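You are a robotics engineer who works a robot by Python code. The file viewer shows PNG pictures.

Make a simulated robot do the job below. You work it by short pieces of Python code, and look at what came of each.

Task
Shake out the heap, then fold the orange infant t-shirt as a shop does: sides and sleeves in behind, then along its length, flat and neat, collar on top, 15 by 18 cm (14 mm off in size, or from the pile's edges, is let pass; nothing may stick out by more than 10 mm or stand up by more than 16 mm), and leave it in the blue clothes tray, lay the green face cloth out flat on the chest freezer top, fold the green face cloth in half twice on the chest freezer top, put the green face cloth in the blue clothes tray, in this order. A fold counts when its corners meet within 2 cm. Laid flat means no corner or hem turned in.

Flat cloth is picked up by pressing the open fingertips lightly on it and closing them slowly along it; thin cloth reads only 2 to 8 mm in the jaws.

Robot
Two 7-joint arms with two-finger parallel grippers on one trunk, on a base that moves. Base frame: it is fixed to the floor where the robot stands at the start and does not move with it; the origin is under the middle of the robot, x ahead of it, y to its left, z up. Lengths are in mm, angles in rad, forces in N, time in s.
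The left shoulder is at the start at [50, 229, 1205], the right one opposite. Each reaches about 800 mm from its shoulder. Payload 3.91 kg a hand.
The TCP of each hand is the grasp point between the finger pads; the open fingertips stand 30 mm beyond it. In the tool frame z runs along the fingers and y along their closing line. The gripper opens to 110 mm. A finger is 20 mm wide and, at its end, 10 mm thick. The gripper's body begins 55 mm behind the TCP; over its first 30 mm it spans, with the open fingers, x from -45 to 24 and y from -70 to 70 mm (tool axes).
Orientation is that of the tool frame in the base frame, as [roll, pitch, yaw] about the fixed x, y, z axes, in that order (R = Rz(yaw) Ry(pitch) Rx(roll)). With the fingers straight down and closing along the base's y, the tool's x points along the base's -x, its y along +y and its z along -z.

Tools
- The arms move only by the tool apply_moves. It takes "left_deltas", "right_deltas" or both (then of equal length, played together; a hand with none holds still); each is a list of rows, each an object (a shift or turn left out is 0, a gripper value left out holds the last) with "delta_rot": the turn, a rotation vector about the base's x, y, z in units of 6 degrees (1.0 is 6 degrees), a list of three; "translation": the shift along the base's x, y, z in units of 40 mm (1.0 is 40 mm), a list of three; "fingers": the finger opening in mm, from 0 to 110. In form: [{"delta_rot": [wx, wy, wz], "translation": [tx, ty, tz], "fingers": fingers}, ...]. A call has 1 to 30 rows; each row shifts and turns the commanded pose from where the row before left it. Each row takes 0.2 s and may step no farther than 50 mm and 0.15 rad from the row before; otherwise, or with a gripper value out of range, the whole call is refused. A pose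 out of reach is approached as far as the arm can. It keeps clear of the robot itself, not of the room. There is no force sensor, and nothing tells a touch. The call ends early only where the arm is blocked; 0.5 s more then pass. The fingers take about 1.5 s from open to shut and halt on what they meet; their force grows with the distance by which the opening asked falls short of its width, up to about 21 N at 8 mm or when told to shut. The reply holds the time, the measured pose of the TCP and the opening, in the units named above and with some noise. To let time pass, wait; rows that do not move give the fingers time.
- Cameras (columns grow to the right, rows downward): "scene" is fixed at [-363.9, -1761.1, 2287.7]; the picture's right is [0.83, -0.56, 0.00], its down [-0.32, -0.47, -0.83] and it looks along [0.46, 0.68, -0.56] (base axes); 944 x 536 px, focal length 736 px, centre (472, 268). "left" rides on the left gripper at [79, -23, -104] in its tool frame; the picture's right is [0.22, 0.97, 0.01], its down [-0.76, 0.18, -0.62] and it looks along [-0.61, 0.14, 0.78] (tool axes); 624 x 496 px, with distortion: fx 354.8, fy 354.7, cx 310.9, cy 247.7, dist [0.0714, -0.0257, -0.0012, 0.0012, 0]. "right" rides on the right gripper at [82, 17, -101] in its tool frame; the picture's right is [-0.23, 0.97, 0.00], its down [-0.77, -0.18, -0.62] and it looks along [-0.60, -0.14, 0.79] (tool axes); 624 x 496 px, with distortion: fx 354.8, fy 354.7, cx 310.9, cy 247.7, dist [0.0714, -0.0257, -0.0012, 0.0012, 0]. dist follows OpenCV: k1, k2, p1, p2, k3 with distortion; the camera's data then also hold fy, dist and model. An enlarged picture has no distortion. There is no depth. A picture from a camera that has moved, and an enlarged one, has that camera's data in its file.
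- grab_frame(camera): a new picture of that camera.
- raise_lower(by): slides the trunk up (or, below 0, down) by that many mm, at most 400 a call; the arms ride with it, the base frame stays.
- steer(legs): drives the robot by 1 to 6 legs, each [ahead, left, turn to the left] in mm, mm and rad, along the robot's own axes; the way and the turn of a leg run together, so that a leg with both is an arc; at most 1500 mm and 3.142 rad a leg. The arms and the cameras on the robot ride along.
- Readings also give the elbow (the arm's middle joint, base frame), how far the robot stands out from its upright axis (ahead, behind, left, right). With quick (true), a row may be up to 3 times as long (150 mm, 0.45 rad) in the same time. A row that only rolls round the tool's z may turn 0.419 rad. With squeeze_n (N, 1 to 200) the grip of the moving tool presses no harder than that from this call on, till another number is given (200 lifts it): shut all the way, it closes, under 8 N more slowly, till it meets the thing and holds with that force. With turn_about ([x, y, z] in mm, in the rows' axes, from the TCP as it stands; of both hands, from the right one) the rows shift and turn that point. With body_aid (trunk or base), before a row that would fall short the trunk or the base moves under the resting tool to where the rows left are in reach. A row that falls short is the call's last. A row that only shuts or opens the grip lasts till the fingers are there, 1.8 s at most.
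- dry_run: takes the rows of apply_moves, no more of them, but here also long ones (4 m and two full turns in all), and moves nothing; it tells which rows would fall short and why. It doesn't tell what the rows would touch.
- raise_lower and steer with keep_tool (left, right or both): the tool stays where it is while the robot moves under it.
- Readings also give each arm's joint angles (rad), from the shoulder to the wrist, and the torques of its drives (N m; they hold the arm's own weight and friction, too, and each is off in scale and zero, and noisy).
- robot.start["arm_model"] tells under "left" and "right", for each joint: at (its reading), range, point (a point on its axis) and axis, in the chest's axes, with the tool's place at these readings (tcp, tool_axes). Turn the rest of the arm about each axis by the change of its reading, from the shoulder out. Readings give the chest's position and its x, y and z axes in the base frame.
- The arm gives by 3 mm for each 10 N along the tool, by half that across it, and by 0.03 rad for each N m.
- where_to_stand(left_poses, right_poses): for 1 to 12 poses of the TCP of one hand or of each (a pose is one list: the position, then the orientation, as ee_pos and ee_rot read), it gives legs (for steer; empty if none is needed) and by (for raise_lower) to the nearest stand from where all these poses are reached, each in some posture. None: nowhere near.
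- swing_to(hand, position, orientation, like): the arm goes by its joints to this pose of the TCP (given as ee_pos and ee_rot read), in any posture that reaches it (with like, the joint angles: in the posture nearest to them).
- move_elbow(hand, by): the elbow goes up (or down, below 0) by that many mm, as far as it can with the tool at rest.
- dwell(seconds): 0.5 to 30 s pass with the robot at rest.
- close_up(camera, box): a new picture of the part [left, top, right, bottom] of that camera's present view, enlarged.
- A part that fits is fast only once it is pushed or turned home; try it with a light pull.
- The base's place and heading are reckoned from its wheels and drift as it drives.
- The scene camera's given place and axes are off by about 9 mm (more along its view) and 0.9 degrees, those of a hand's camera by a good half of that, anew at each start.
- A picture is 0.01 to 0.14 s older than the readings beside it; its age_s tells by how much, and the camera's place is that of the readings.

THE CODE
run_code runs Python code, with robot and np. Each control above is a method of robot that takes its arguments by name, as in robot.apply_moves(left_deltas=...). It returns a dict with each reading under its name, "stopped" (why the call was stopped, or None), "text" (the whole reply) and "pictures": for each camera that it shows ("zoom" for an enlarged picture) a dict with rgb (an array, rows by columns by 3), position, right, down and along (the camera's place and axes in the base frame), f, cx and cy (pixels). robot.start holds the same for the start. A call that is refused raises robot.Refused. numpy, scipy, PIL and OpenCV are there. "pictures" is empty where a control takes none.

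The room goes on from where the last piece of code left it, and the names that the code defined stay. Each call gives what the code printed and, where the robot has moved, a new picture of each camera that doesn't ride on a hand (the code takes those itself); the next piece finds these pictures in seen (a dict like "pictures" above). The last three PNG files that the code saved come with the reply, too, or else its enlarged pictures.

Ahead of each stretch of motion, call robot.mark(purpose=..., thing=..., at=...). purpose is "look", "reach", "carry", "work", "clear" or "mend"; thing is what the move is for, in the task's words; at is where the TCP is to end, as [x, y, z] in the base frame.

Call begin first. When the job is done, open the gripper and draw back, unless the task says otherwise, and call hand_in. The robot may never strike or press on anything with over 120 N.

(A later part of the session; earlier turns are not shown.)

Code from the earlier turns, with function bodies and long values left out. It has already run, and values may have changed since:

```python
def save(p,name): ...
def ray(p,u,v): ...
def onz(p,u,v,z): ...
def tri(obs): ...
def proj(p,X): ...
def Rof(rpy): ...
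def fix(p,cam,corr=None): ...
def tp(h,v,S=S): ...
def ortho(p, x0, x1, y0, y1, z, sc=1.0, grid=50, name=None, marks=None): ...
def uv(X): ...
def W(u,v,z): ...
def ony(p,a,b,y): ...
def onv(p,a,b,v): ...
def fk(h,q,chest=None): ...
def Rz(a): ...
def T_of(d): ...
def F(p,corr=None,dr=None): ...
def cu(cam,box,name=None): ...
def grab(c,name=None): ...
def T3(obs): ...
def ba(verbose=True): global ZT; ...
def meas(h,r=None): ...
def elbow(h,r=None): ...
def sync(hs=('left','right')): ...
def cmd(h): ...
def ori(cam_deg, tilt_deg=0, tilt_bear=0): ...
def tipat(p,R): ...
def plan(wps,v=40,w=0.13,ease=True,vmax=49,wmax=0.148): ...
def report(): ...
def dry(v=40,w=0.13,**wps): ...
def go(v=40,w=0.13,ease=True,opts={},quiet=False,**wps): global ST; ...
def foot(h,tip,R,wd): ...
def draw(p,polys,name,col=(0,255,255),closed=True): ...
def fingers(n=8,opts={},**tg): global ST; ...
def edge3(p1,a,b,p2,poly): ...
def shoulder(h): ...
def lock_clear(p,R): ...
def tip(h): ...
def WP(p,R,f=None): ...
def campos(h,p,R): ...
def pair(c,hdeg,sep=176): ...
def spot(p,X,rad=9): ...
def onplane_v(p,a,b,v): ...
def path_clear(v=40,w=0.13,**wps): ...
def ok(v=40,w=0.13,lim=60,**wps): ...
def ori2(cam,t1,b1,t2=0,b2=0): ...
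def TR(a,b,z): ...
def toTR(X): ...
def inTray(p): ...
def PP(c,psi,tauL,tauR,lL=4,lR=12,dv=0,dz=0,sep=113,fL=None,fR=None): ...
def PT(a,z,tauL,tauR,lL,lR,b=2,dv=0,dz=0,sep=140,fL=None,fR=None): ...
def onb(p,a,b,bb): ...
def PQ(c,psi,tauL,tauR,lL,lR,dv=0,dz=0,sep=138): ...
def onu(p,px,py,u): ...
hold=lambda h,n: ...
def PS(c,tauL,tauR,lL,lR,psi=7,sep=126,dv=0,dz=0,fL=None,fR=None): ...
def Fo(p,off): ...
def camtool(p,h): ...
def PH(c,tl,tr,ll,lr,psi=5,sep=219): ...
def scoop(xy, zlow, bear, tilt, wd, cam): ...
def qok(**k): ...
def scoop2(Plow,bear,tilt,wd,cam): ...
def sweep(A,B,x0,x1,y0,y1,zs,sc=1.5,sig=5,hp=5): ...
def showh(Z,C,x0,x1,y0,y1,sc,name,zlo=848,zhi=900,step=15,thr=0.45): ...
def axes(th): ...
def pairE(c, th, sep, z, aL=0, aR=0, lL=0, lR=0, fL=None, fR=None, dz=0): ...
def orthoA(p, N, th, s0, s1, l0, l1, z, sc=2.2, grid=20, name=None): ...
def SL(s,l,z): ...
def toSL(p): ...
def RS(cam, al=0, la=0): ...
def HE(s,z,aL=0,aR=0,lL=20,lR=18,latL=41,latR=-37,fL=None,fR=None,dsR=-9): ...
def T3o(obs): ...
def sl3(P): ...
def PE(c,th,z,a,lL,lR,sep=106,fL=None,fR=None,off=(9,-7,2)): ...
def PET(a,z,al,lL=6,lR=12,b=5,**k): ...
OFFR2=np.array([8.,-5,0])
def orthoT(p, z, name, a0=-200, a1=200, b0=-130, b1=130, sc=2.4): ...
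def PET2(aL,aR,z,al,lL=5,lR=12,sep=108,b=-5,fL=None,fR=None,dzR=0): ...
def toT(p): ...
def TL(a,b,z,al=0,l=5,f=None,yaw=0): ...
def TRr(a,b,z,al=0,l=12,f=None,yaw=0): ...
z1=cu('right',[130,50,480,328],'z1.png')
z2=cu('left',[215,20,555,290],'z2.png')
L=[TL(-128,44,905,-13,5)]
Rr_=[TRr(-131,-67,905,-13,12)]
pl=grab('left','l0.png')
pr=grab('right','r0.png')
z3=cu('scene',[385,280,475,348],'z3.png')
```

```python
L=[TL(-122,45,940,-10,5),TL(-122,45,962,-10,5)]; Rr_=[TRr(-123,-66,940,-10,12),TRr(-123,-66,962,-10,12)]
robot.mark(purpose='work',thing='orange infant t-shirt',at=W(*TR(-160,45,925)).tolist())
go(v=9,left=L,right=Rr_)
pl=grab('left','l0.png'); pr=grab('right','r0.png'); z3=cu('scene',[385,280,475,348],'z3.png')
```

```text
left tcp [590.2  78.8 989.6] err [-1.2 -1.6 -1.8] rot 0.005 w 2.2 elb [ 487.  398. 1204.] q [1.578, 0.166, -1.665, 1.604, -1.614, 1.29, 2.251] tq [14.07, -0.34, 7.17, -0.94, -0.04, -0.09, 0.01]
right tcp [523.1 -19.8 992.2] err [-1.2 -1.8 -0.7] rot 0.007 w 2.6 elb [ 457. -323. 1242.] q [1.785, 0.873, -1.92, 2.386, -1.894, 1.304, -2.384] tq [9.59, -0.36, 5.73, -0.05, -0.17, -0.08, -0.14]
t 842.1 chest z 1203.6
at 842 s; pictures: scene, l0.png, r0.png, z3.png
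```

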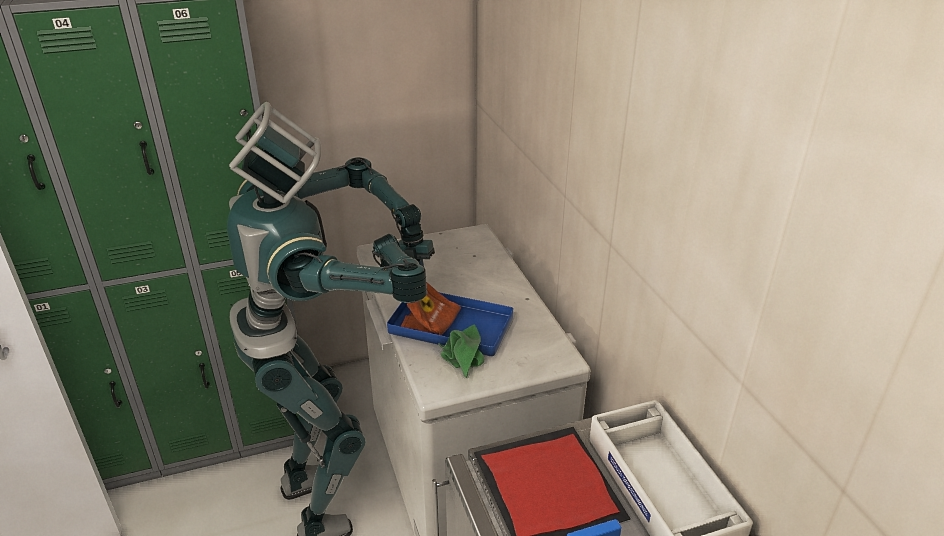

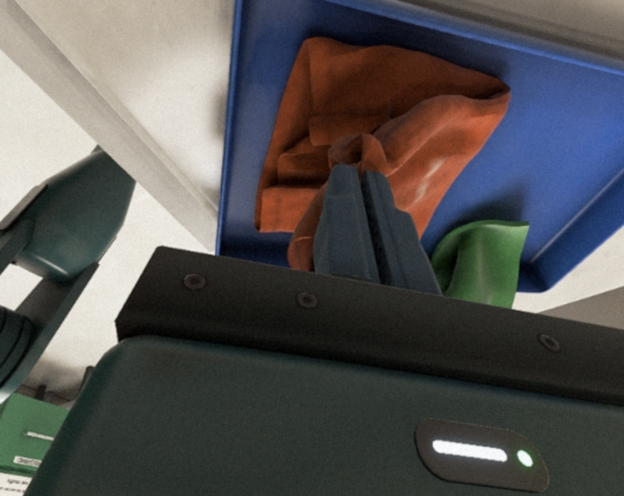

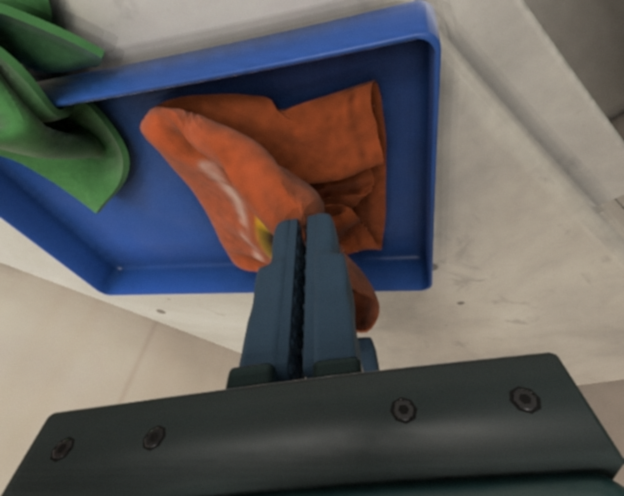

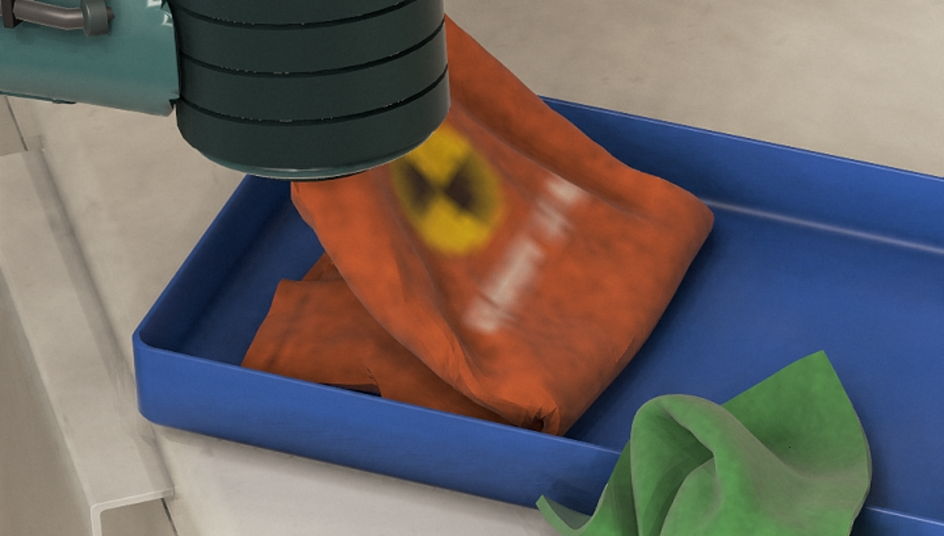

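```python
orthoT(F(pl),858,'o1.png',a0=-190,a1=60,b0=-115,b1=115,sc=3.2); orthoT(Fo(pr,OFFR2),858,'o2.png',a0=-190,a1=60,b0=-115,b1=115,sc=3.2)
```

```text
at 842 s; pictures: o1.png, o2.png
```

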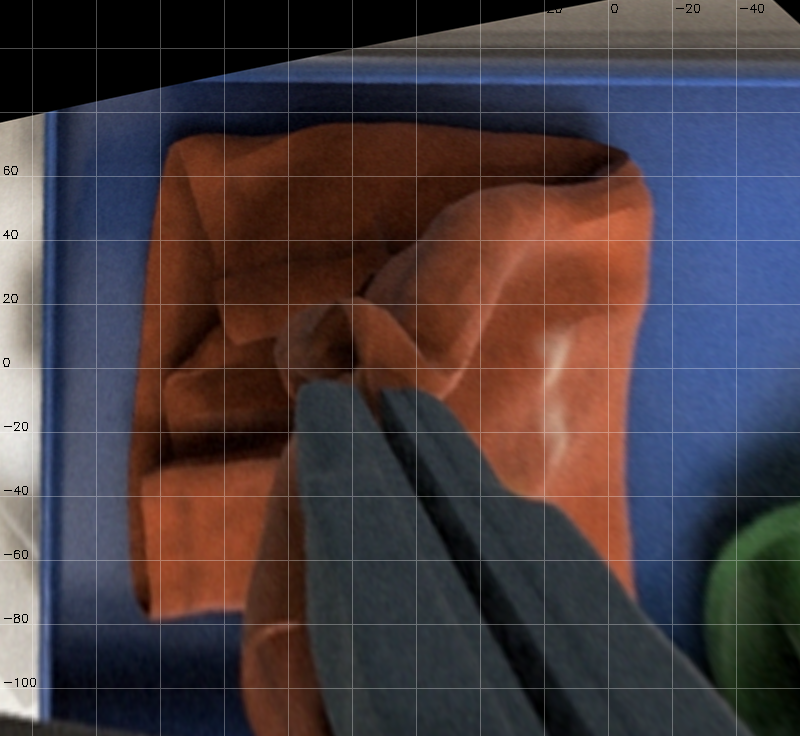

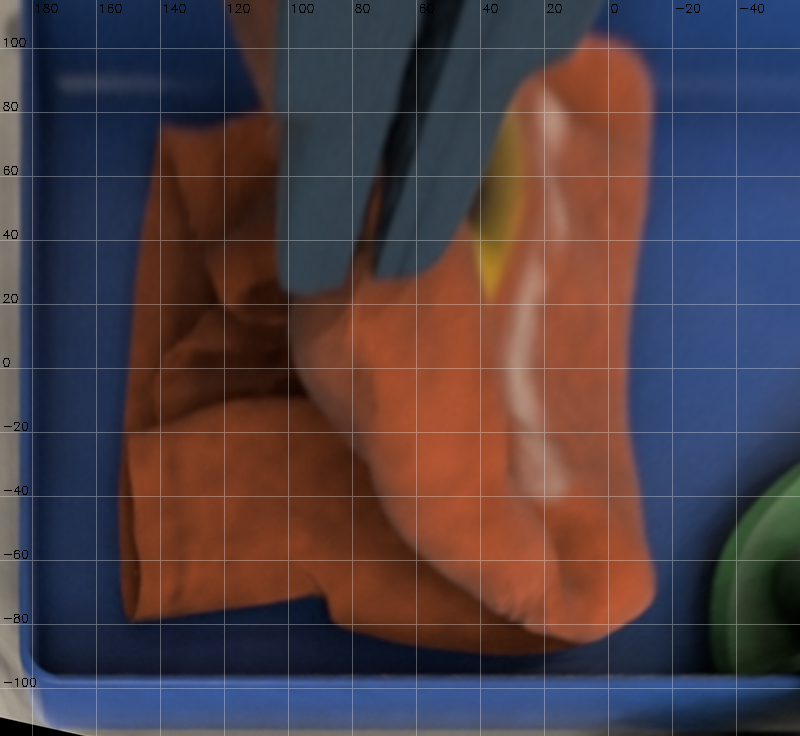

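```python
L=[TL(-140,47,938,-18,5),TL(-157,48,902,-27,5)]; Rr_=[TRr(-143,-64,938,-18,12),TRr(-162,-63,902,-27,12)]
if ok(v=8,left=L,right=Rr_): go(v=8,left=L,right=Rr_)
pl=grab('left','l0.png'); pr=grab('right','r0.png'); z3=cu('scene',[385,280,475,348],'z3.png')
orthoT(F(z3),866,'o3.png',a0=-230,a1=50,b0=-115,b1=125,sc=3)
```

```text
locker clearance 88; 11 rows: every row is in reach
left tcp [558.8 107.9 927.1] err [-0.4 -1.7 -1.5] rot 0.01 w 2.2 elb [ 463.  463. 1163.] q [1.452, 0.386, -1.801, 1.951, -2.112, 1.002, 2.532] tq [11.53, -0.68, 6.39, 0.65, -0.47, -0.24, 0.15]
right tcp [488.1  12.1 929. ] err [-1.  -1.8 -1.1] rot 0.005 w 2.6 elb [ 522. -214. 1205.] q [1.611, 0.464, -2.091, 2.414, -2.295, 1.597, -1.878] tq [10.59, 0.71, 5.23, 1.61, -0.2, 0.18, -0.17]
t 844.8 chest z 1203.1
at 845 s; pictures: scene, r0.png, z3.png, o3.png
```

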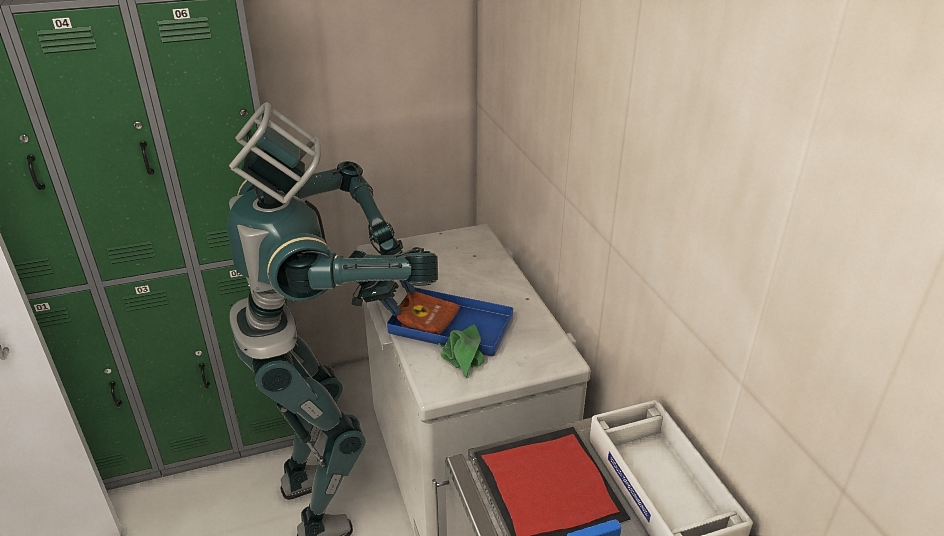

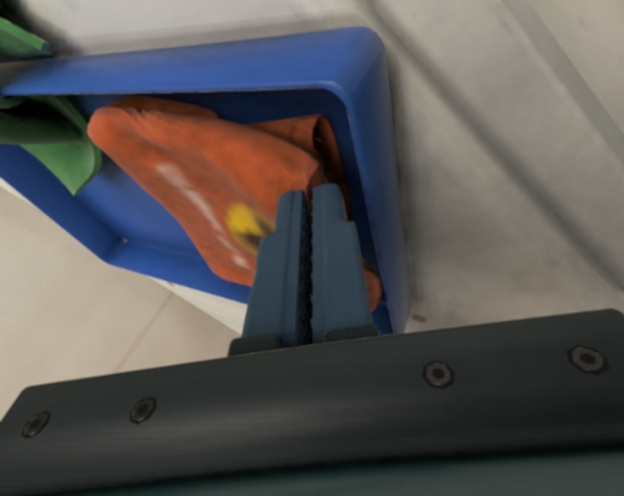

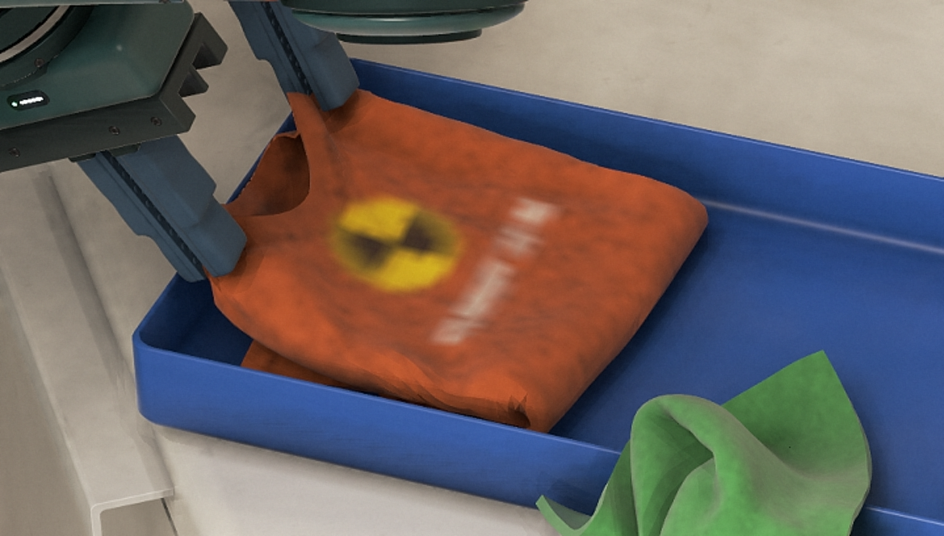

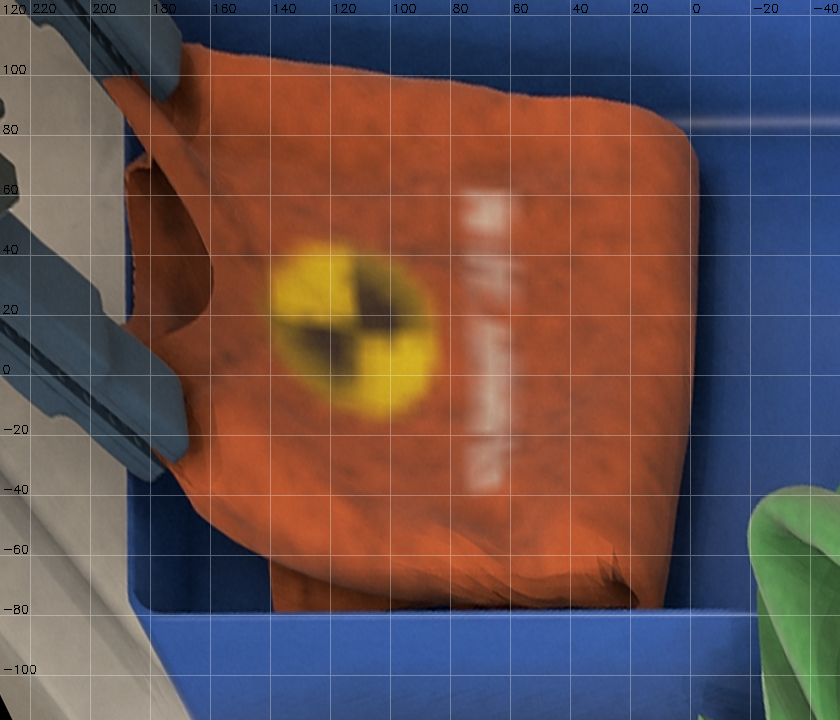

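```python
L=[TL(-160,48,905,-27,5,22),TL(-175,49,925,-24,5,22),TL(-145,48,950,-10,5,50),TL(-85,42,925,0,5,60)]
Rr_=[TRr(-165,-63,906,-27,12,22),TRr(-180,-64,926,-24,12,22),TRr(-148,-62,950,-10,12,50),TRr(-85,-48,925,0,12,60)]
if ok(v=[2,9,16,16],left=L,right=Rr_):
    robot.mark(purpose='reach',thing='orange infant t-shirt',at=W(*L[-1][0]).tolist())
    go(v=[2,9,16,16],left=L,right=Rr_)
pl=grab('left','l0.png'); pr=grab('right','r0.png'); z3=cu('scene',[385,280,475,348],'z3.png')
orthoT(F(pl),872,'o1.png',a0=-220,a1=30,b0=-115,b1=115,sc=3.2); orthoT(Fo(pr,OFFR2),872,'o2.png',a0=-220,a1=30,b0=-115,b1=115,sc=3.2)
```

```text
locker clearance 87; 14 rows: every row is in reach
left tcp [621.2  50.1 953.1] err [-1.4 -1.7 -1.8] rot 0.002 w 59.4 elb [ 492.  326. 1186.] q [1.525, -0.07, -1.714, 1.175, -1.478, 1.386, 2.037] tq [14.78, 0.22, 5.98, -0.28, -0.07, -0.07, 0.18]
right tcp [568.7 -33.3 955.3] err [-0.6 -2.6 -1. ] rot 0.006 w 59.6 elb [ 446. -338. 1215.] q [1.67, 0.941, -1.904, 2.142, -1.754, 1.136, -2.71] tq [10.32, -0.43, 6.49, 0.06, 0.05, -0.36, -0.15]
t 848.5 chest z 1202.3
at 848 s; pictures: scene, z3.png, o1.png, o2.png
```

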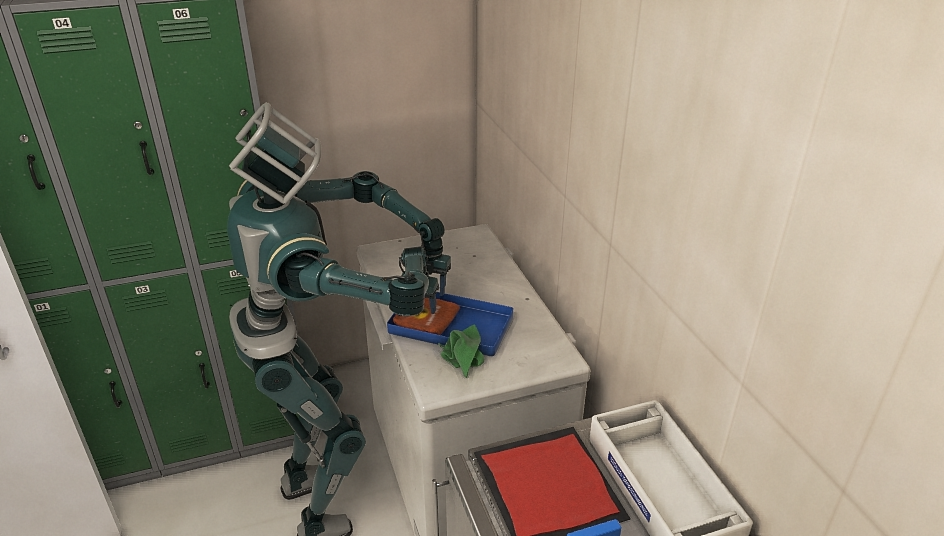

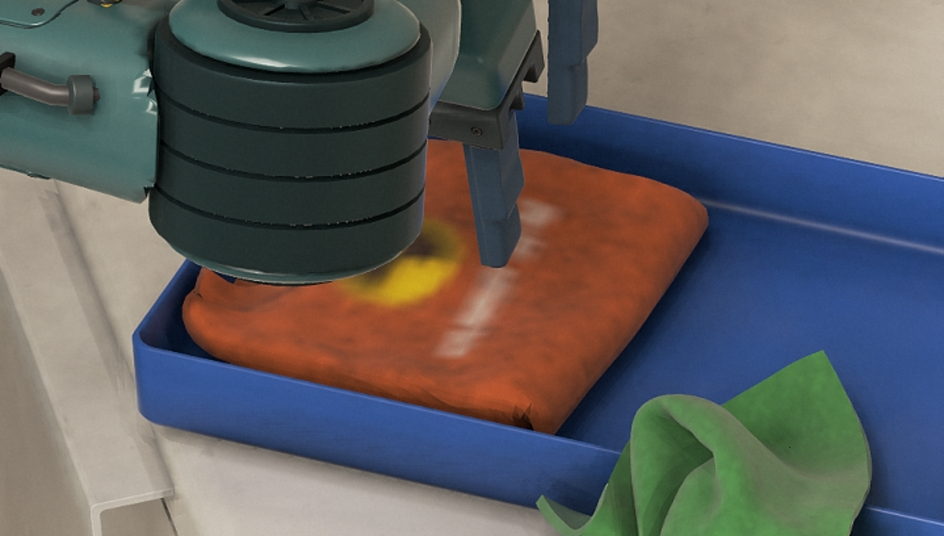

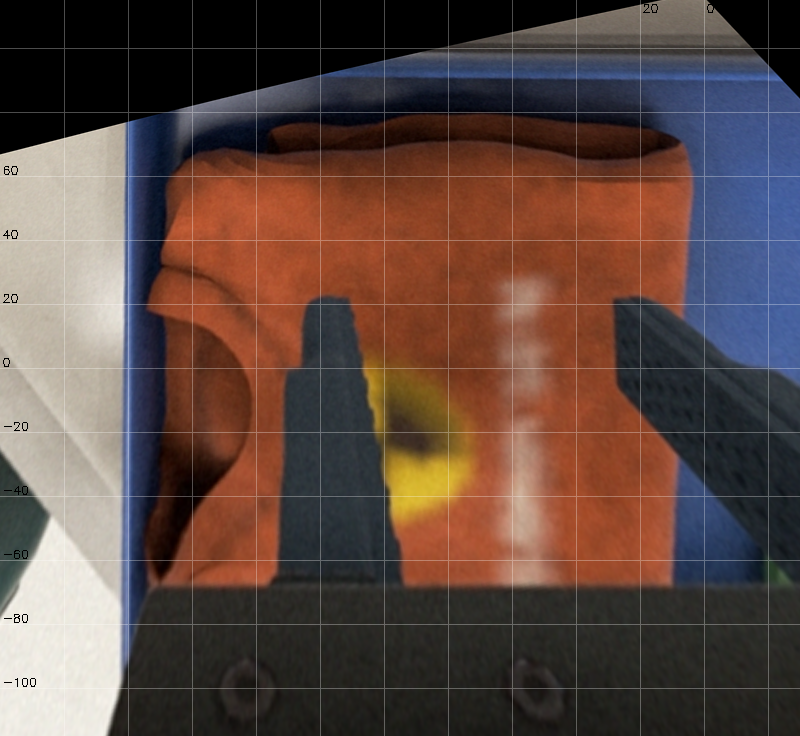

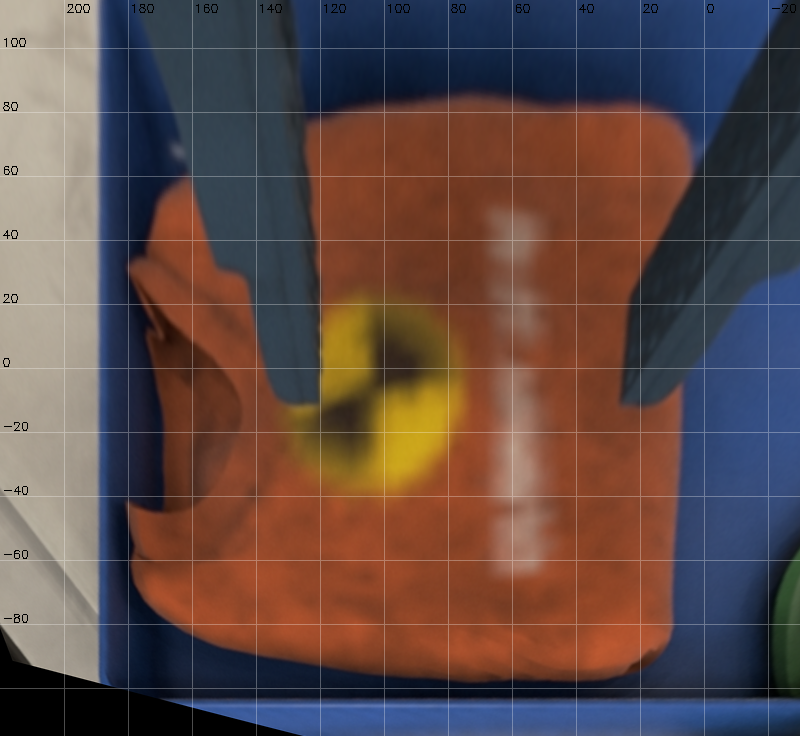

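```python
L=[TL(-72,42,890,0,5,70),TL(-72,42,864,0,5,70),TL(-53,36,864,0,5,70),TL(-51,16,864,0,5,70)]
Rr_=[TRr(-72,-50,890,0,10,70),TRr(-72,-50,865,0,10,70),TRr(-51,-56,865,0,10,70),TRr(-49,-76,865,0,10,70)]
if ok(v=[12,7,6,4],left=L,right=Rr_):
    robot.mark(purpose='work',thing='orange infant t-shirt',at=W(*L[-1][0]).tolist())
    go(v=[12,7,6,4],left=L,right=Rr_)
pl=grab('left','l0.png'); pr=grab('right','r0.png'); z3=cu('scene',[385,280,475,348],'z3.png')
```

```text
locker clearance 114; 17 rows: every row is in reach
left tcp [632.5   9.1 892.9] err [-0.7 -1.3 -1. ] rot 0.004 w 70.2 elb [ 478.  263. 1150.] q [1.388, -0.271, -1.768, 0.845, -1.52, 1.316, 1.92] tq [13.62, -2.11, 4.55, -0.46, 0.05, 0.05, 0.06]
right tcp [579.7 -75.7 896.7] err [-1.1 -1.5  0.2] rot 0.007 w 69.7 elb [ 432. -350. 1196.] q [1.55, 0.997, -1.976, 2.035, -1.843, 1.035, -2.838] tq [9.19, 0.93, 4.95, 1.11, 0.1, 0.02, -0.12]
t 852.3 chest z 1207.4
at 852 s; pictures: scene, l0.png, r0.png, z3.png
```

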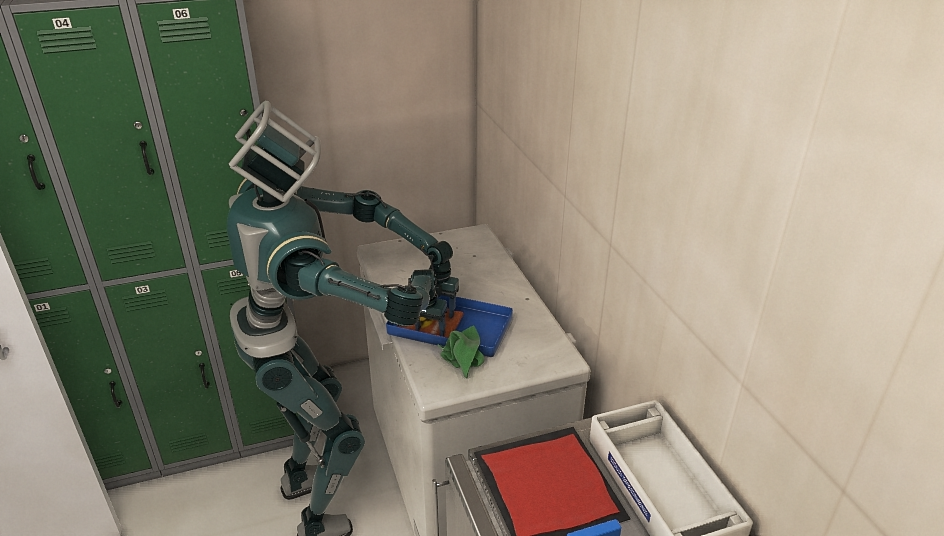

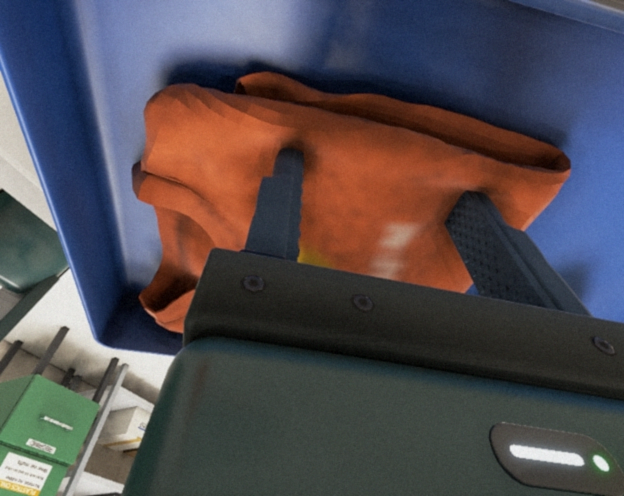

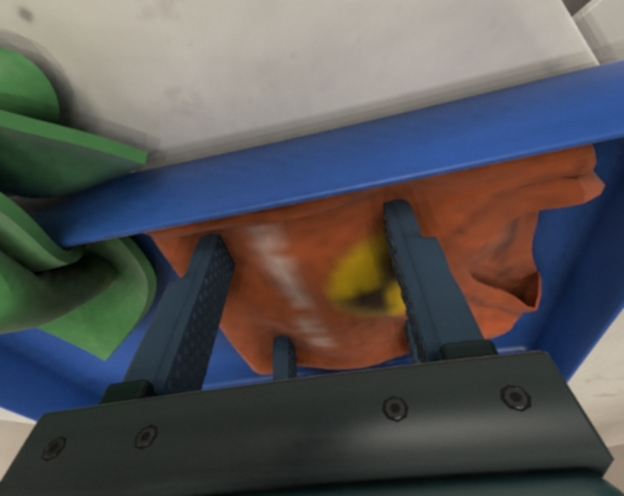

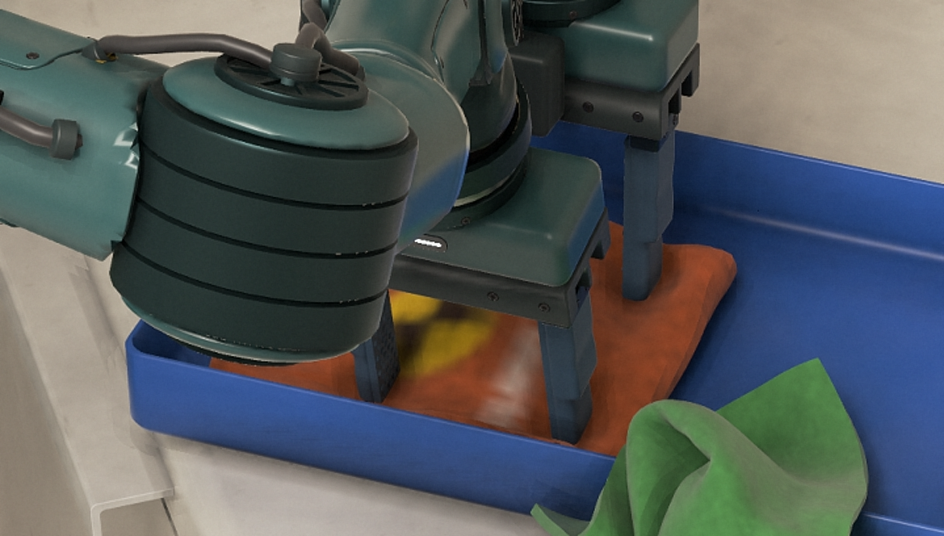

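```python
orthoT(F(pl),860,'o1.png',a0=-200,a1=50,b0=-115,b1=115,sc=3.2)
print(toTR(F(pl)['position']))
```

```text
[-94.95787082  95.31693527 994.49396878]
at 852 s; pictures: o1.png
```

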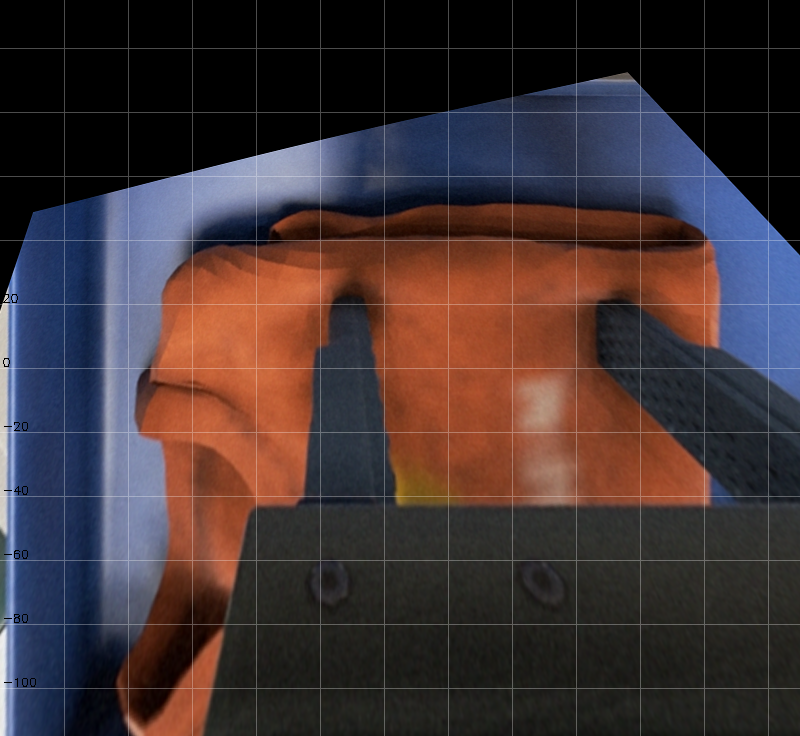

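```python
L=[TL(-51,18,886,0,4,68),TL(-50,56,888,0,2,60),TL(-50,66,872,0,1,56),TL(-50,65,855,0,1,56),TL(-50,40,855,0,1,56)]
if ok(v=[9,14,10,7,5],left=L):
    robot.mark(purpose='work',thing='orange infant t-shirt',at=W(*L[-1][0]).tolist())
    go(v=[9,14,10,7,5],left=L)
pl=grab('left','l0.png'); pr=grab('right','r0.png'); z3=cu('scene',[385,280,475,348],'z3.png')
```

```text
locker clearance 116; 16 rows: every row is in reach
left tcp [646.4  25.9 883.7] err [-1.1 -1.  -1.3] rot 0.004 w 56.1 elb [ 478.  263. 1149.] q [1.388, -0.271, -1.806, 0.819, -1.56, 1.312, 1.911] tq [14.69, -2.17, 4.83, -0.06, 0.05, 0.04, 0.1]
right tcp [579.5 -75.8 896.5] err [-1.3 -1.7 -0. ] rot 0.008 w 69.7 elb [ 432. -350. 1196.] q [1.55, 0.997, -1.976, 2.035, -1.841, 1.037, -2.838] tq [9.14, 0.46, 5.26, 0.83, 0.11, -0.12, -0.1]
t 856.0 chest z 1207.4
at 856 s; pictures: scene, l0.png, r0.png, z3.png
```

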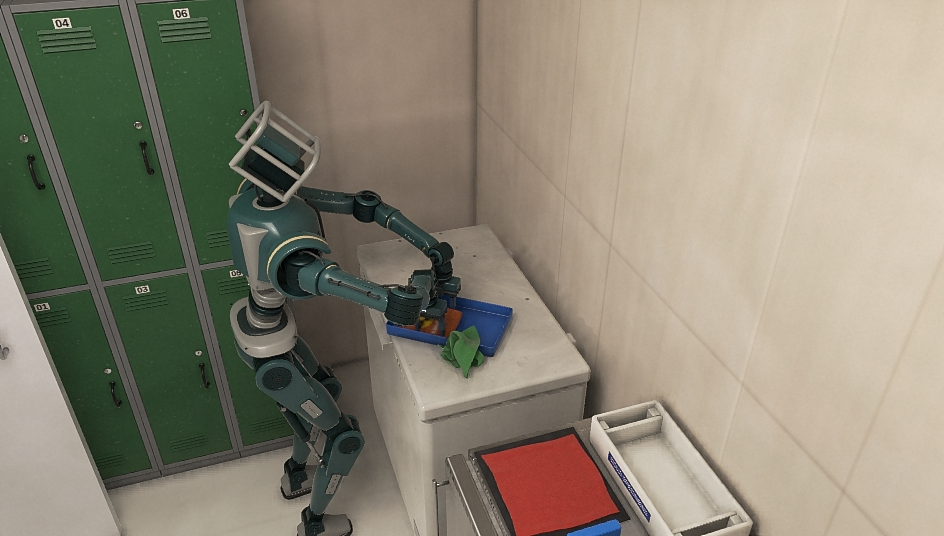

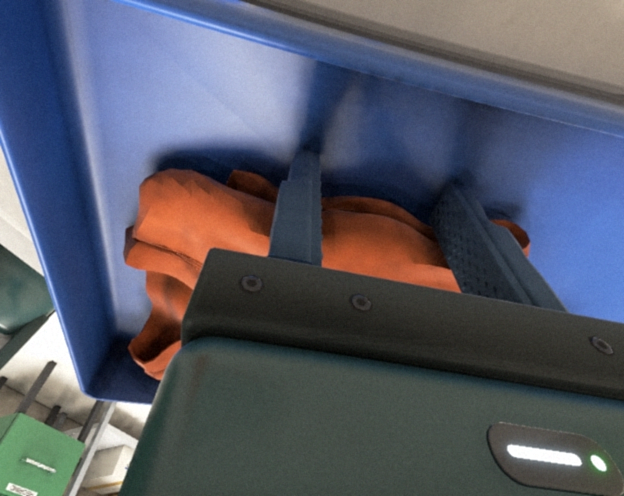

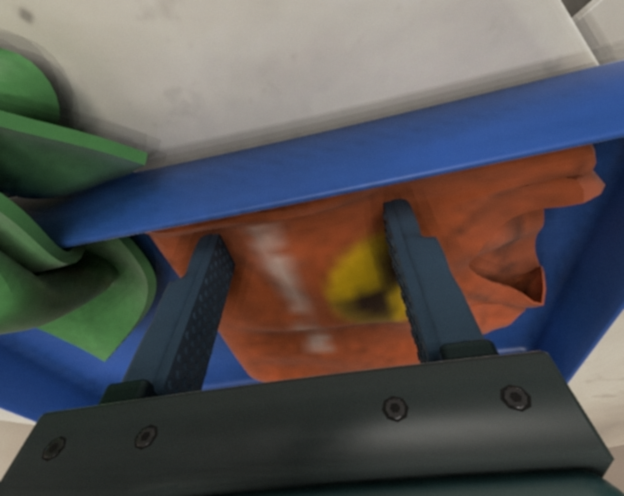

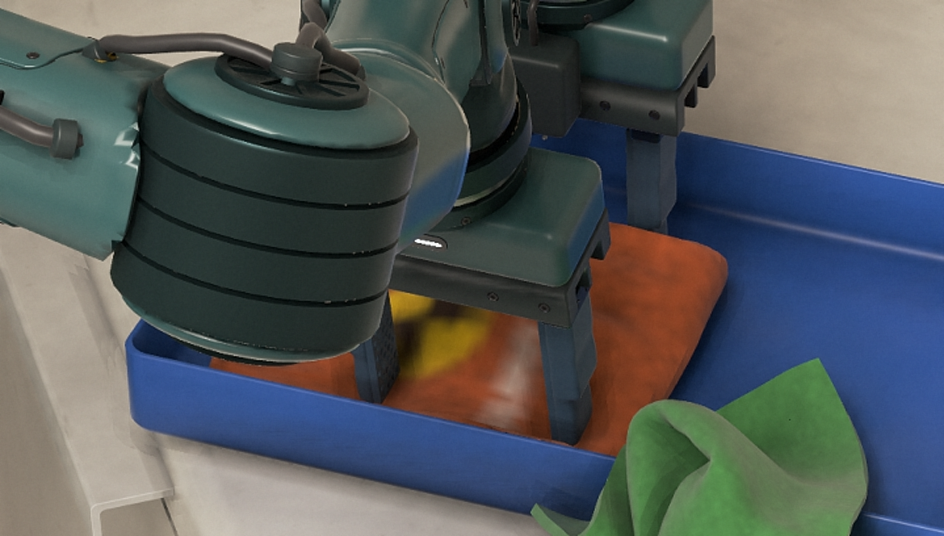

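```python
L=[TL(-50,58,857,0,1,56),TL(-50,64,890,0,2,56),TL(-50,45,945,0,5,56),TL(-50,25,975,0,5,56)]
Rr_=[(None,None,None),TRr(-49,-75,872,0,10,70),TRr(-49,-74,930,0,10,70),TRr(-49,-80,975,0,10,70)]
if ok(v=[6,10,16,16],left=L,right=Rr_):
    robot.mark(purpose='clear',thing='orange infant t-shirt',at=W(*L[-1][0]).tolist())
    go(v=[6,10,16,16],left=L,right=Rr_)
pl=grab('left','l0.png'); pr=grab('right','r0.png'); z3=cu('scene',[385,280,475,348],'z3.png')
```

```text
locker clearance 116; 14 rows: every row is in reach
left tcp [ 638.3   15.1 1003. ] err [-1.2 -1.8 -1.9] rot 0.004 w 56.1 elb [ 488.  281. 1210.] q [1.587, -0.211, -1.656, 0.962, -1.429, 1.473, 1.97] tq [14.18, -0.22, 5.29, -1.02, -0.05, -0.02, 0.09]
right tcp [ 577.5  -79.  1005.5] err [-0.9 -1.7 -1. ] rot 0.005 w 69.7 elb [ 413. -366. 1231.] q [1.747, 1.079, -1.827, 2.129, -1.6, 1.272, -2.894] tq [9.63, -1.2, 6.43, -0.45, -0.02, -0.32, -0.12]
t 859.4 chest z 1207.4
at 859 s; pictures: scene, l0.png, r0.png, z3.png
```

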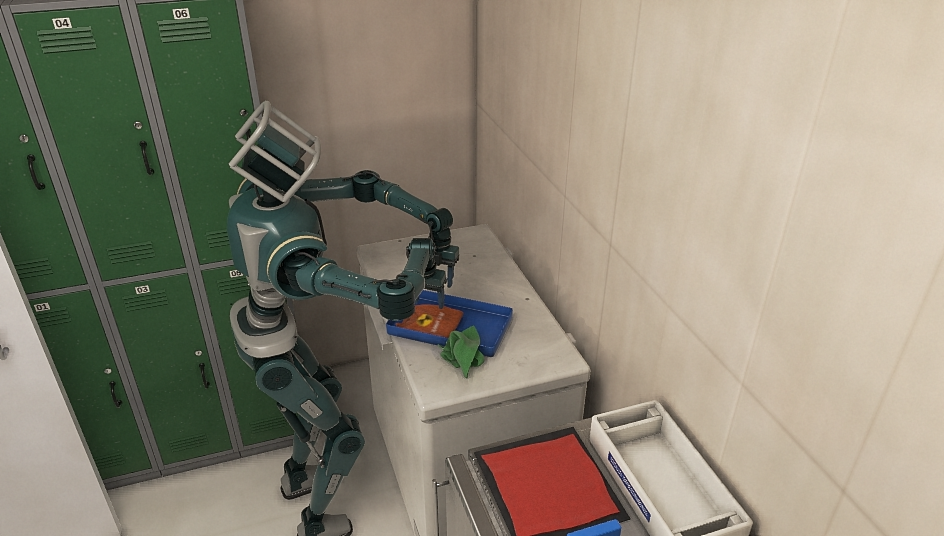

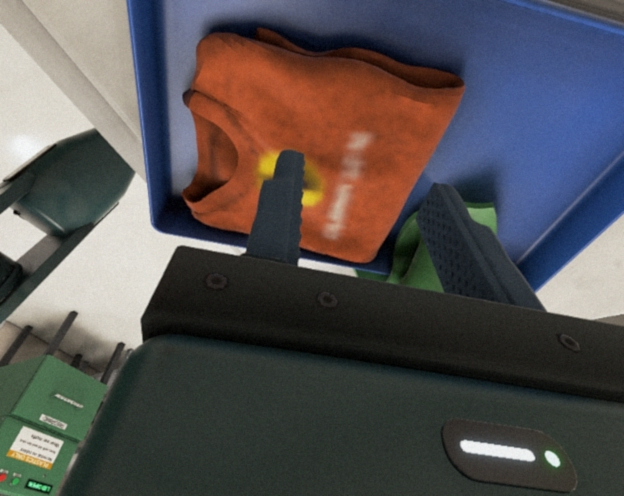

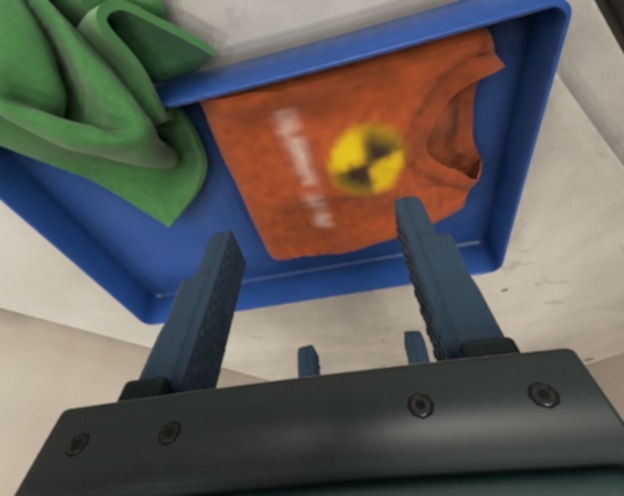

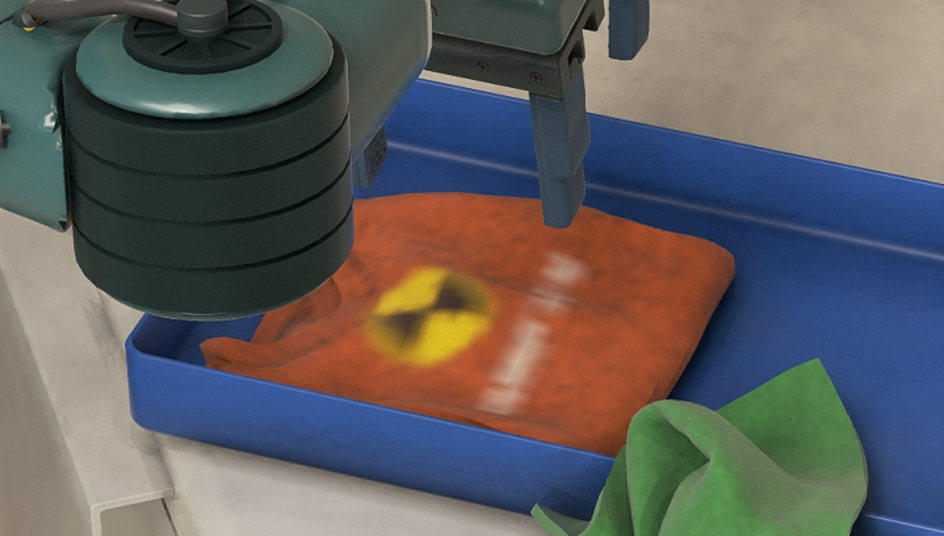

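```python
z2=cu('left',[160,10,490,272],'z2.png'); z1=cu('right',[185,10,525,280],'z1.png')
orthoT(F(z2),868,'o1.png',a0=-190,a1=60,b0=-140,b1=90,sc=3.2)
print(toTR(F(pl)['position']),toTR(Fo(pr,OFFR2)['position']))
```

```text
[ -88.11084385  104.3188816  1105.20004002] [ -68.42162706 -191.94509784 1084.89653429]
at 859 s; pictures: z2.png, z1.png, o1.png
```

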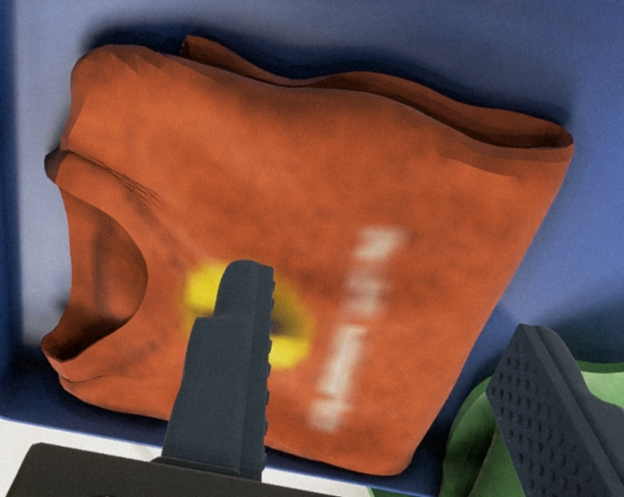

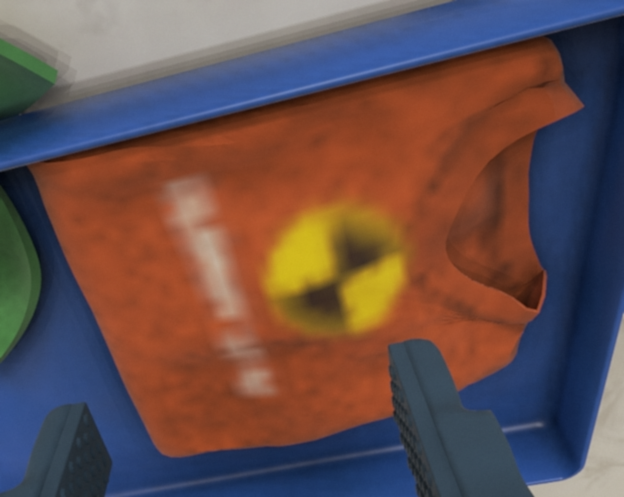

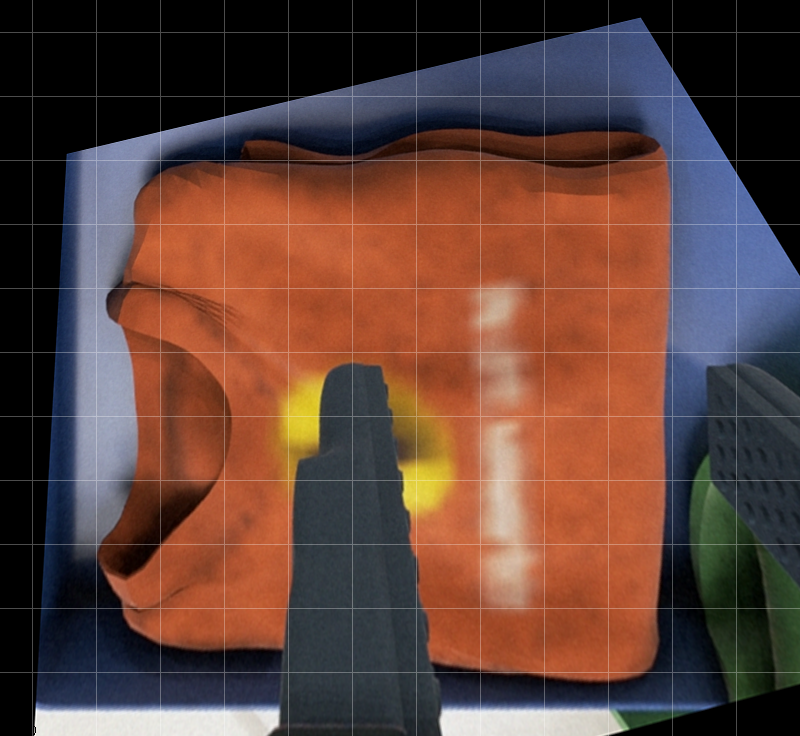

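```python
for name,obs in dict(fartab=[('l',z2,45,165),('r',z1,546,272)],farcollar=[('l',z2,60,182),('r',z1,537,311)],neartab=[('l',z2,41,345),('r',z1,584,105)],V=[('l',z2,148,275),('r',z1,446,243)],
   text1=[('l',z2,380,243),('r',z1,255,380)],text2=[('l',z2,325,413),('r',z1,190,200)],farfold=[('l',z2,573,150),('r',z1,163,455)]).items():
    P,e=T3o(obs); print(name,toTR(P).round(0),e)
Z,C=sweep(toT(F(z2)),toT(Fo(z1,OFFR2)),-125,75,-40,180,np.arange(850,905,1.),sig=7,hp=6)
showh(Z,C,-125,75,-40,180,1.5,'h1.png',thr=0.35)
Z,C=sweep(toT(Fo(z1,OFFR2)),toT(F(z3)),-125,75,-40,180,np.arange(850,905,1.),sig=7,hp=6)
showh(Z,C,-125,75,-40,180,1.5,'h2.png',thr=0.35)
```

```text
fartab [-162.  -11.  857.] [2.5, 2.5]
farcollar [-153.   -7.  875.] [3.1, 3.1]
neartab [-161.  -83.  870.] [2.5, 2.5]
V [-120.  -41.  866.] [2.2, 2.2]
text1 [-39.  -0. 878.] [1.8, 1.8]
text2 [-35. -85. 875.] [0.6, 0.6]
farfold [ 15.  43. 872.] [0.7, 0.7]
at 859 s; pictures: h1.png, h2.png
```

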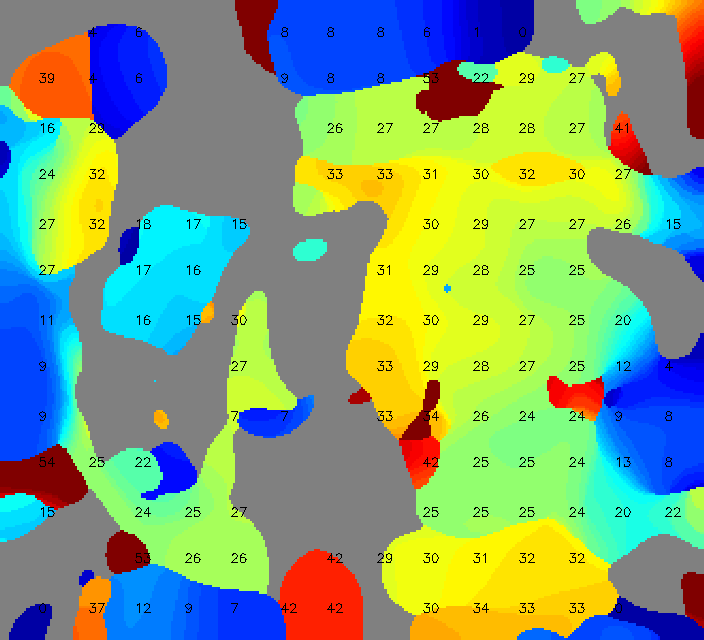

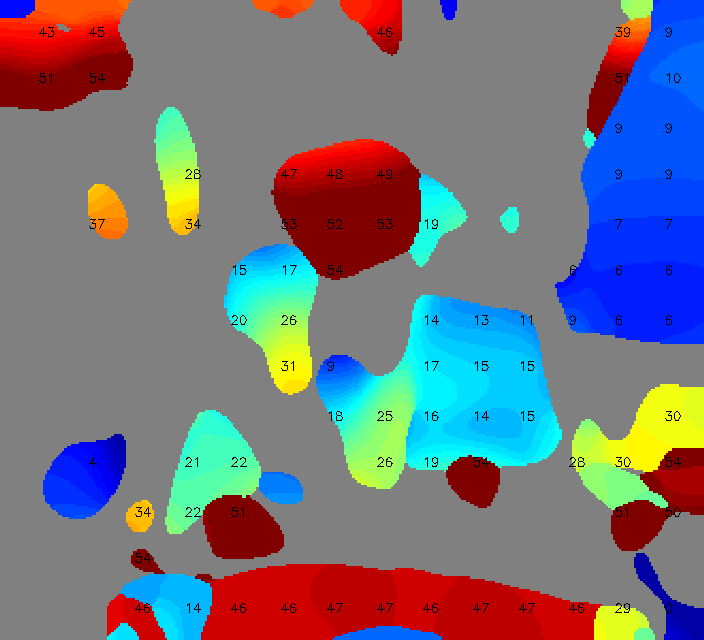

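```python
g_s=cu('scene',[430,315,500,385],'z3.png'); g_r=cu('right',[0,0,290,230],'z1.png')
print(robot.start['arm_model']['left']['range'],robot.start['arm_model']['right']['range'])
```

```text
[[-1.15192, 2.96706], [-0.40143, 2.56563], [-2.56563, 2.56563], [0.03491, 2.51327], [-2.86234, 2.86234], [-2.00713, 2.00713], [-3.00197, 3.00197]] [[-1.15192, 2.96706], [-0.40143, 2.56563], [-2.56563, 2.56563], [0.03491, 2.51327], [-2.86234, 2.86234], [-2.00713, 2.00713], [-3.00197, 3.00197]]
at 859 s; pictures: z3.png, z1.png
```

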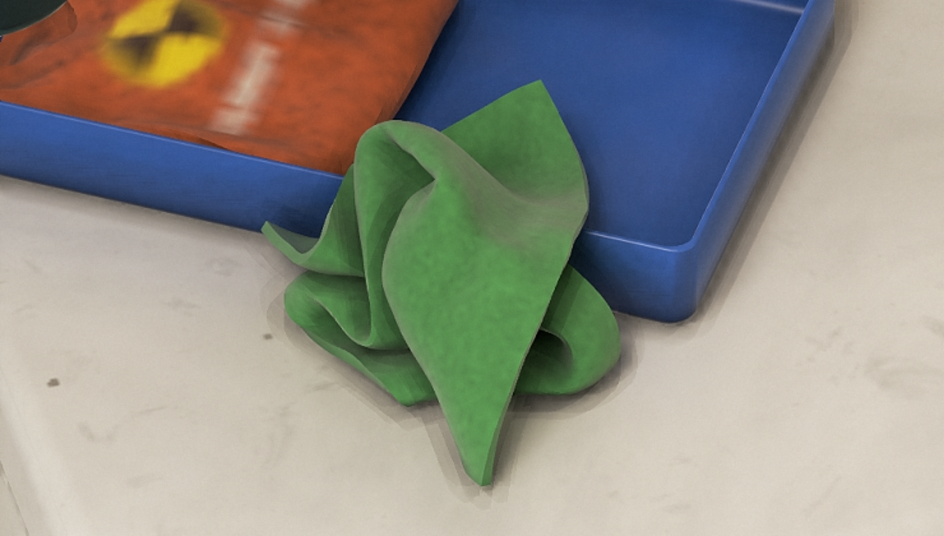

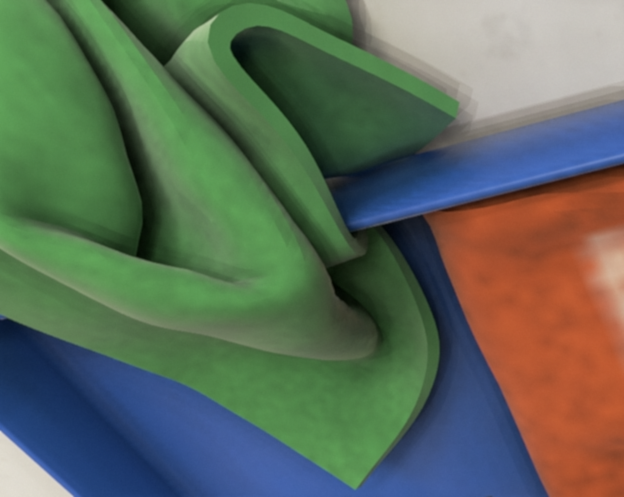

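```python
g2,e=T3o([('s',g_s,540,80),('r',g_r,357,488)]); print(g2,e,toTR(g2))
g1=onz(F(g_s),487,487,852); print(g1)
g3,e=T3o([('s',g_s,263,230),('r',g_r,458,110)]); print(g3,e)
m,e=T3o([('s',g_s,586,190),('r',g_r,185,382)]); print(m,e)
ortho(F(g_s),560,780,-330,-60,856,3,name='o1.png')
```

```text
[ 712.8 -101.   879.4] [3.3, 3.3] [ 80.53188229 -19.37681437 879.4       ]
[ 627.97489699 -290.43390505  852.        ]
[ 584.2 -132.9  861.8] [4.2, 4.2]
[ 710.  -163.1  870.9] [3.8, 3.8]
at 859 s; pictures: o1.png
```

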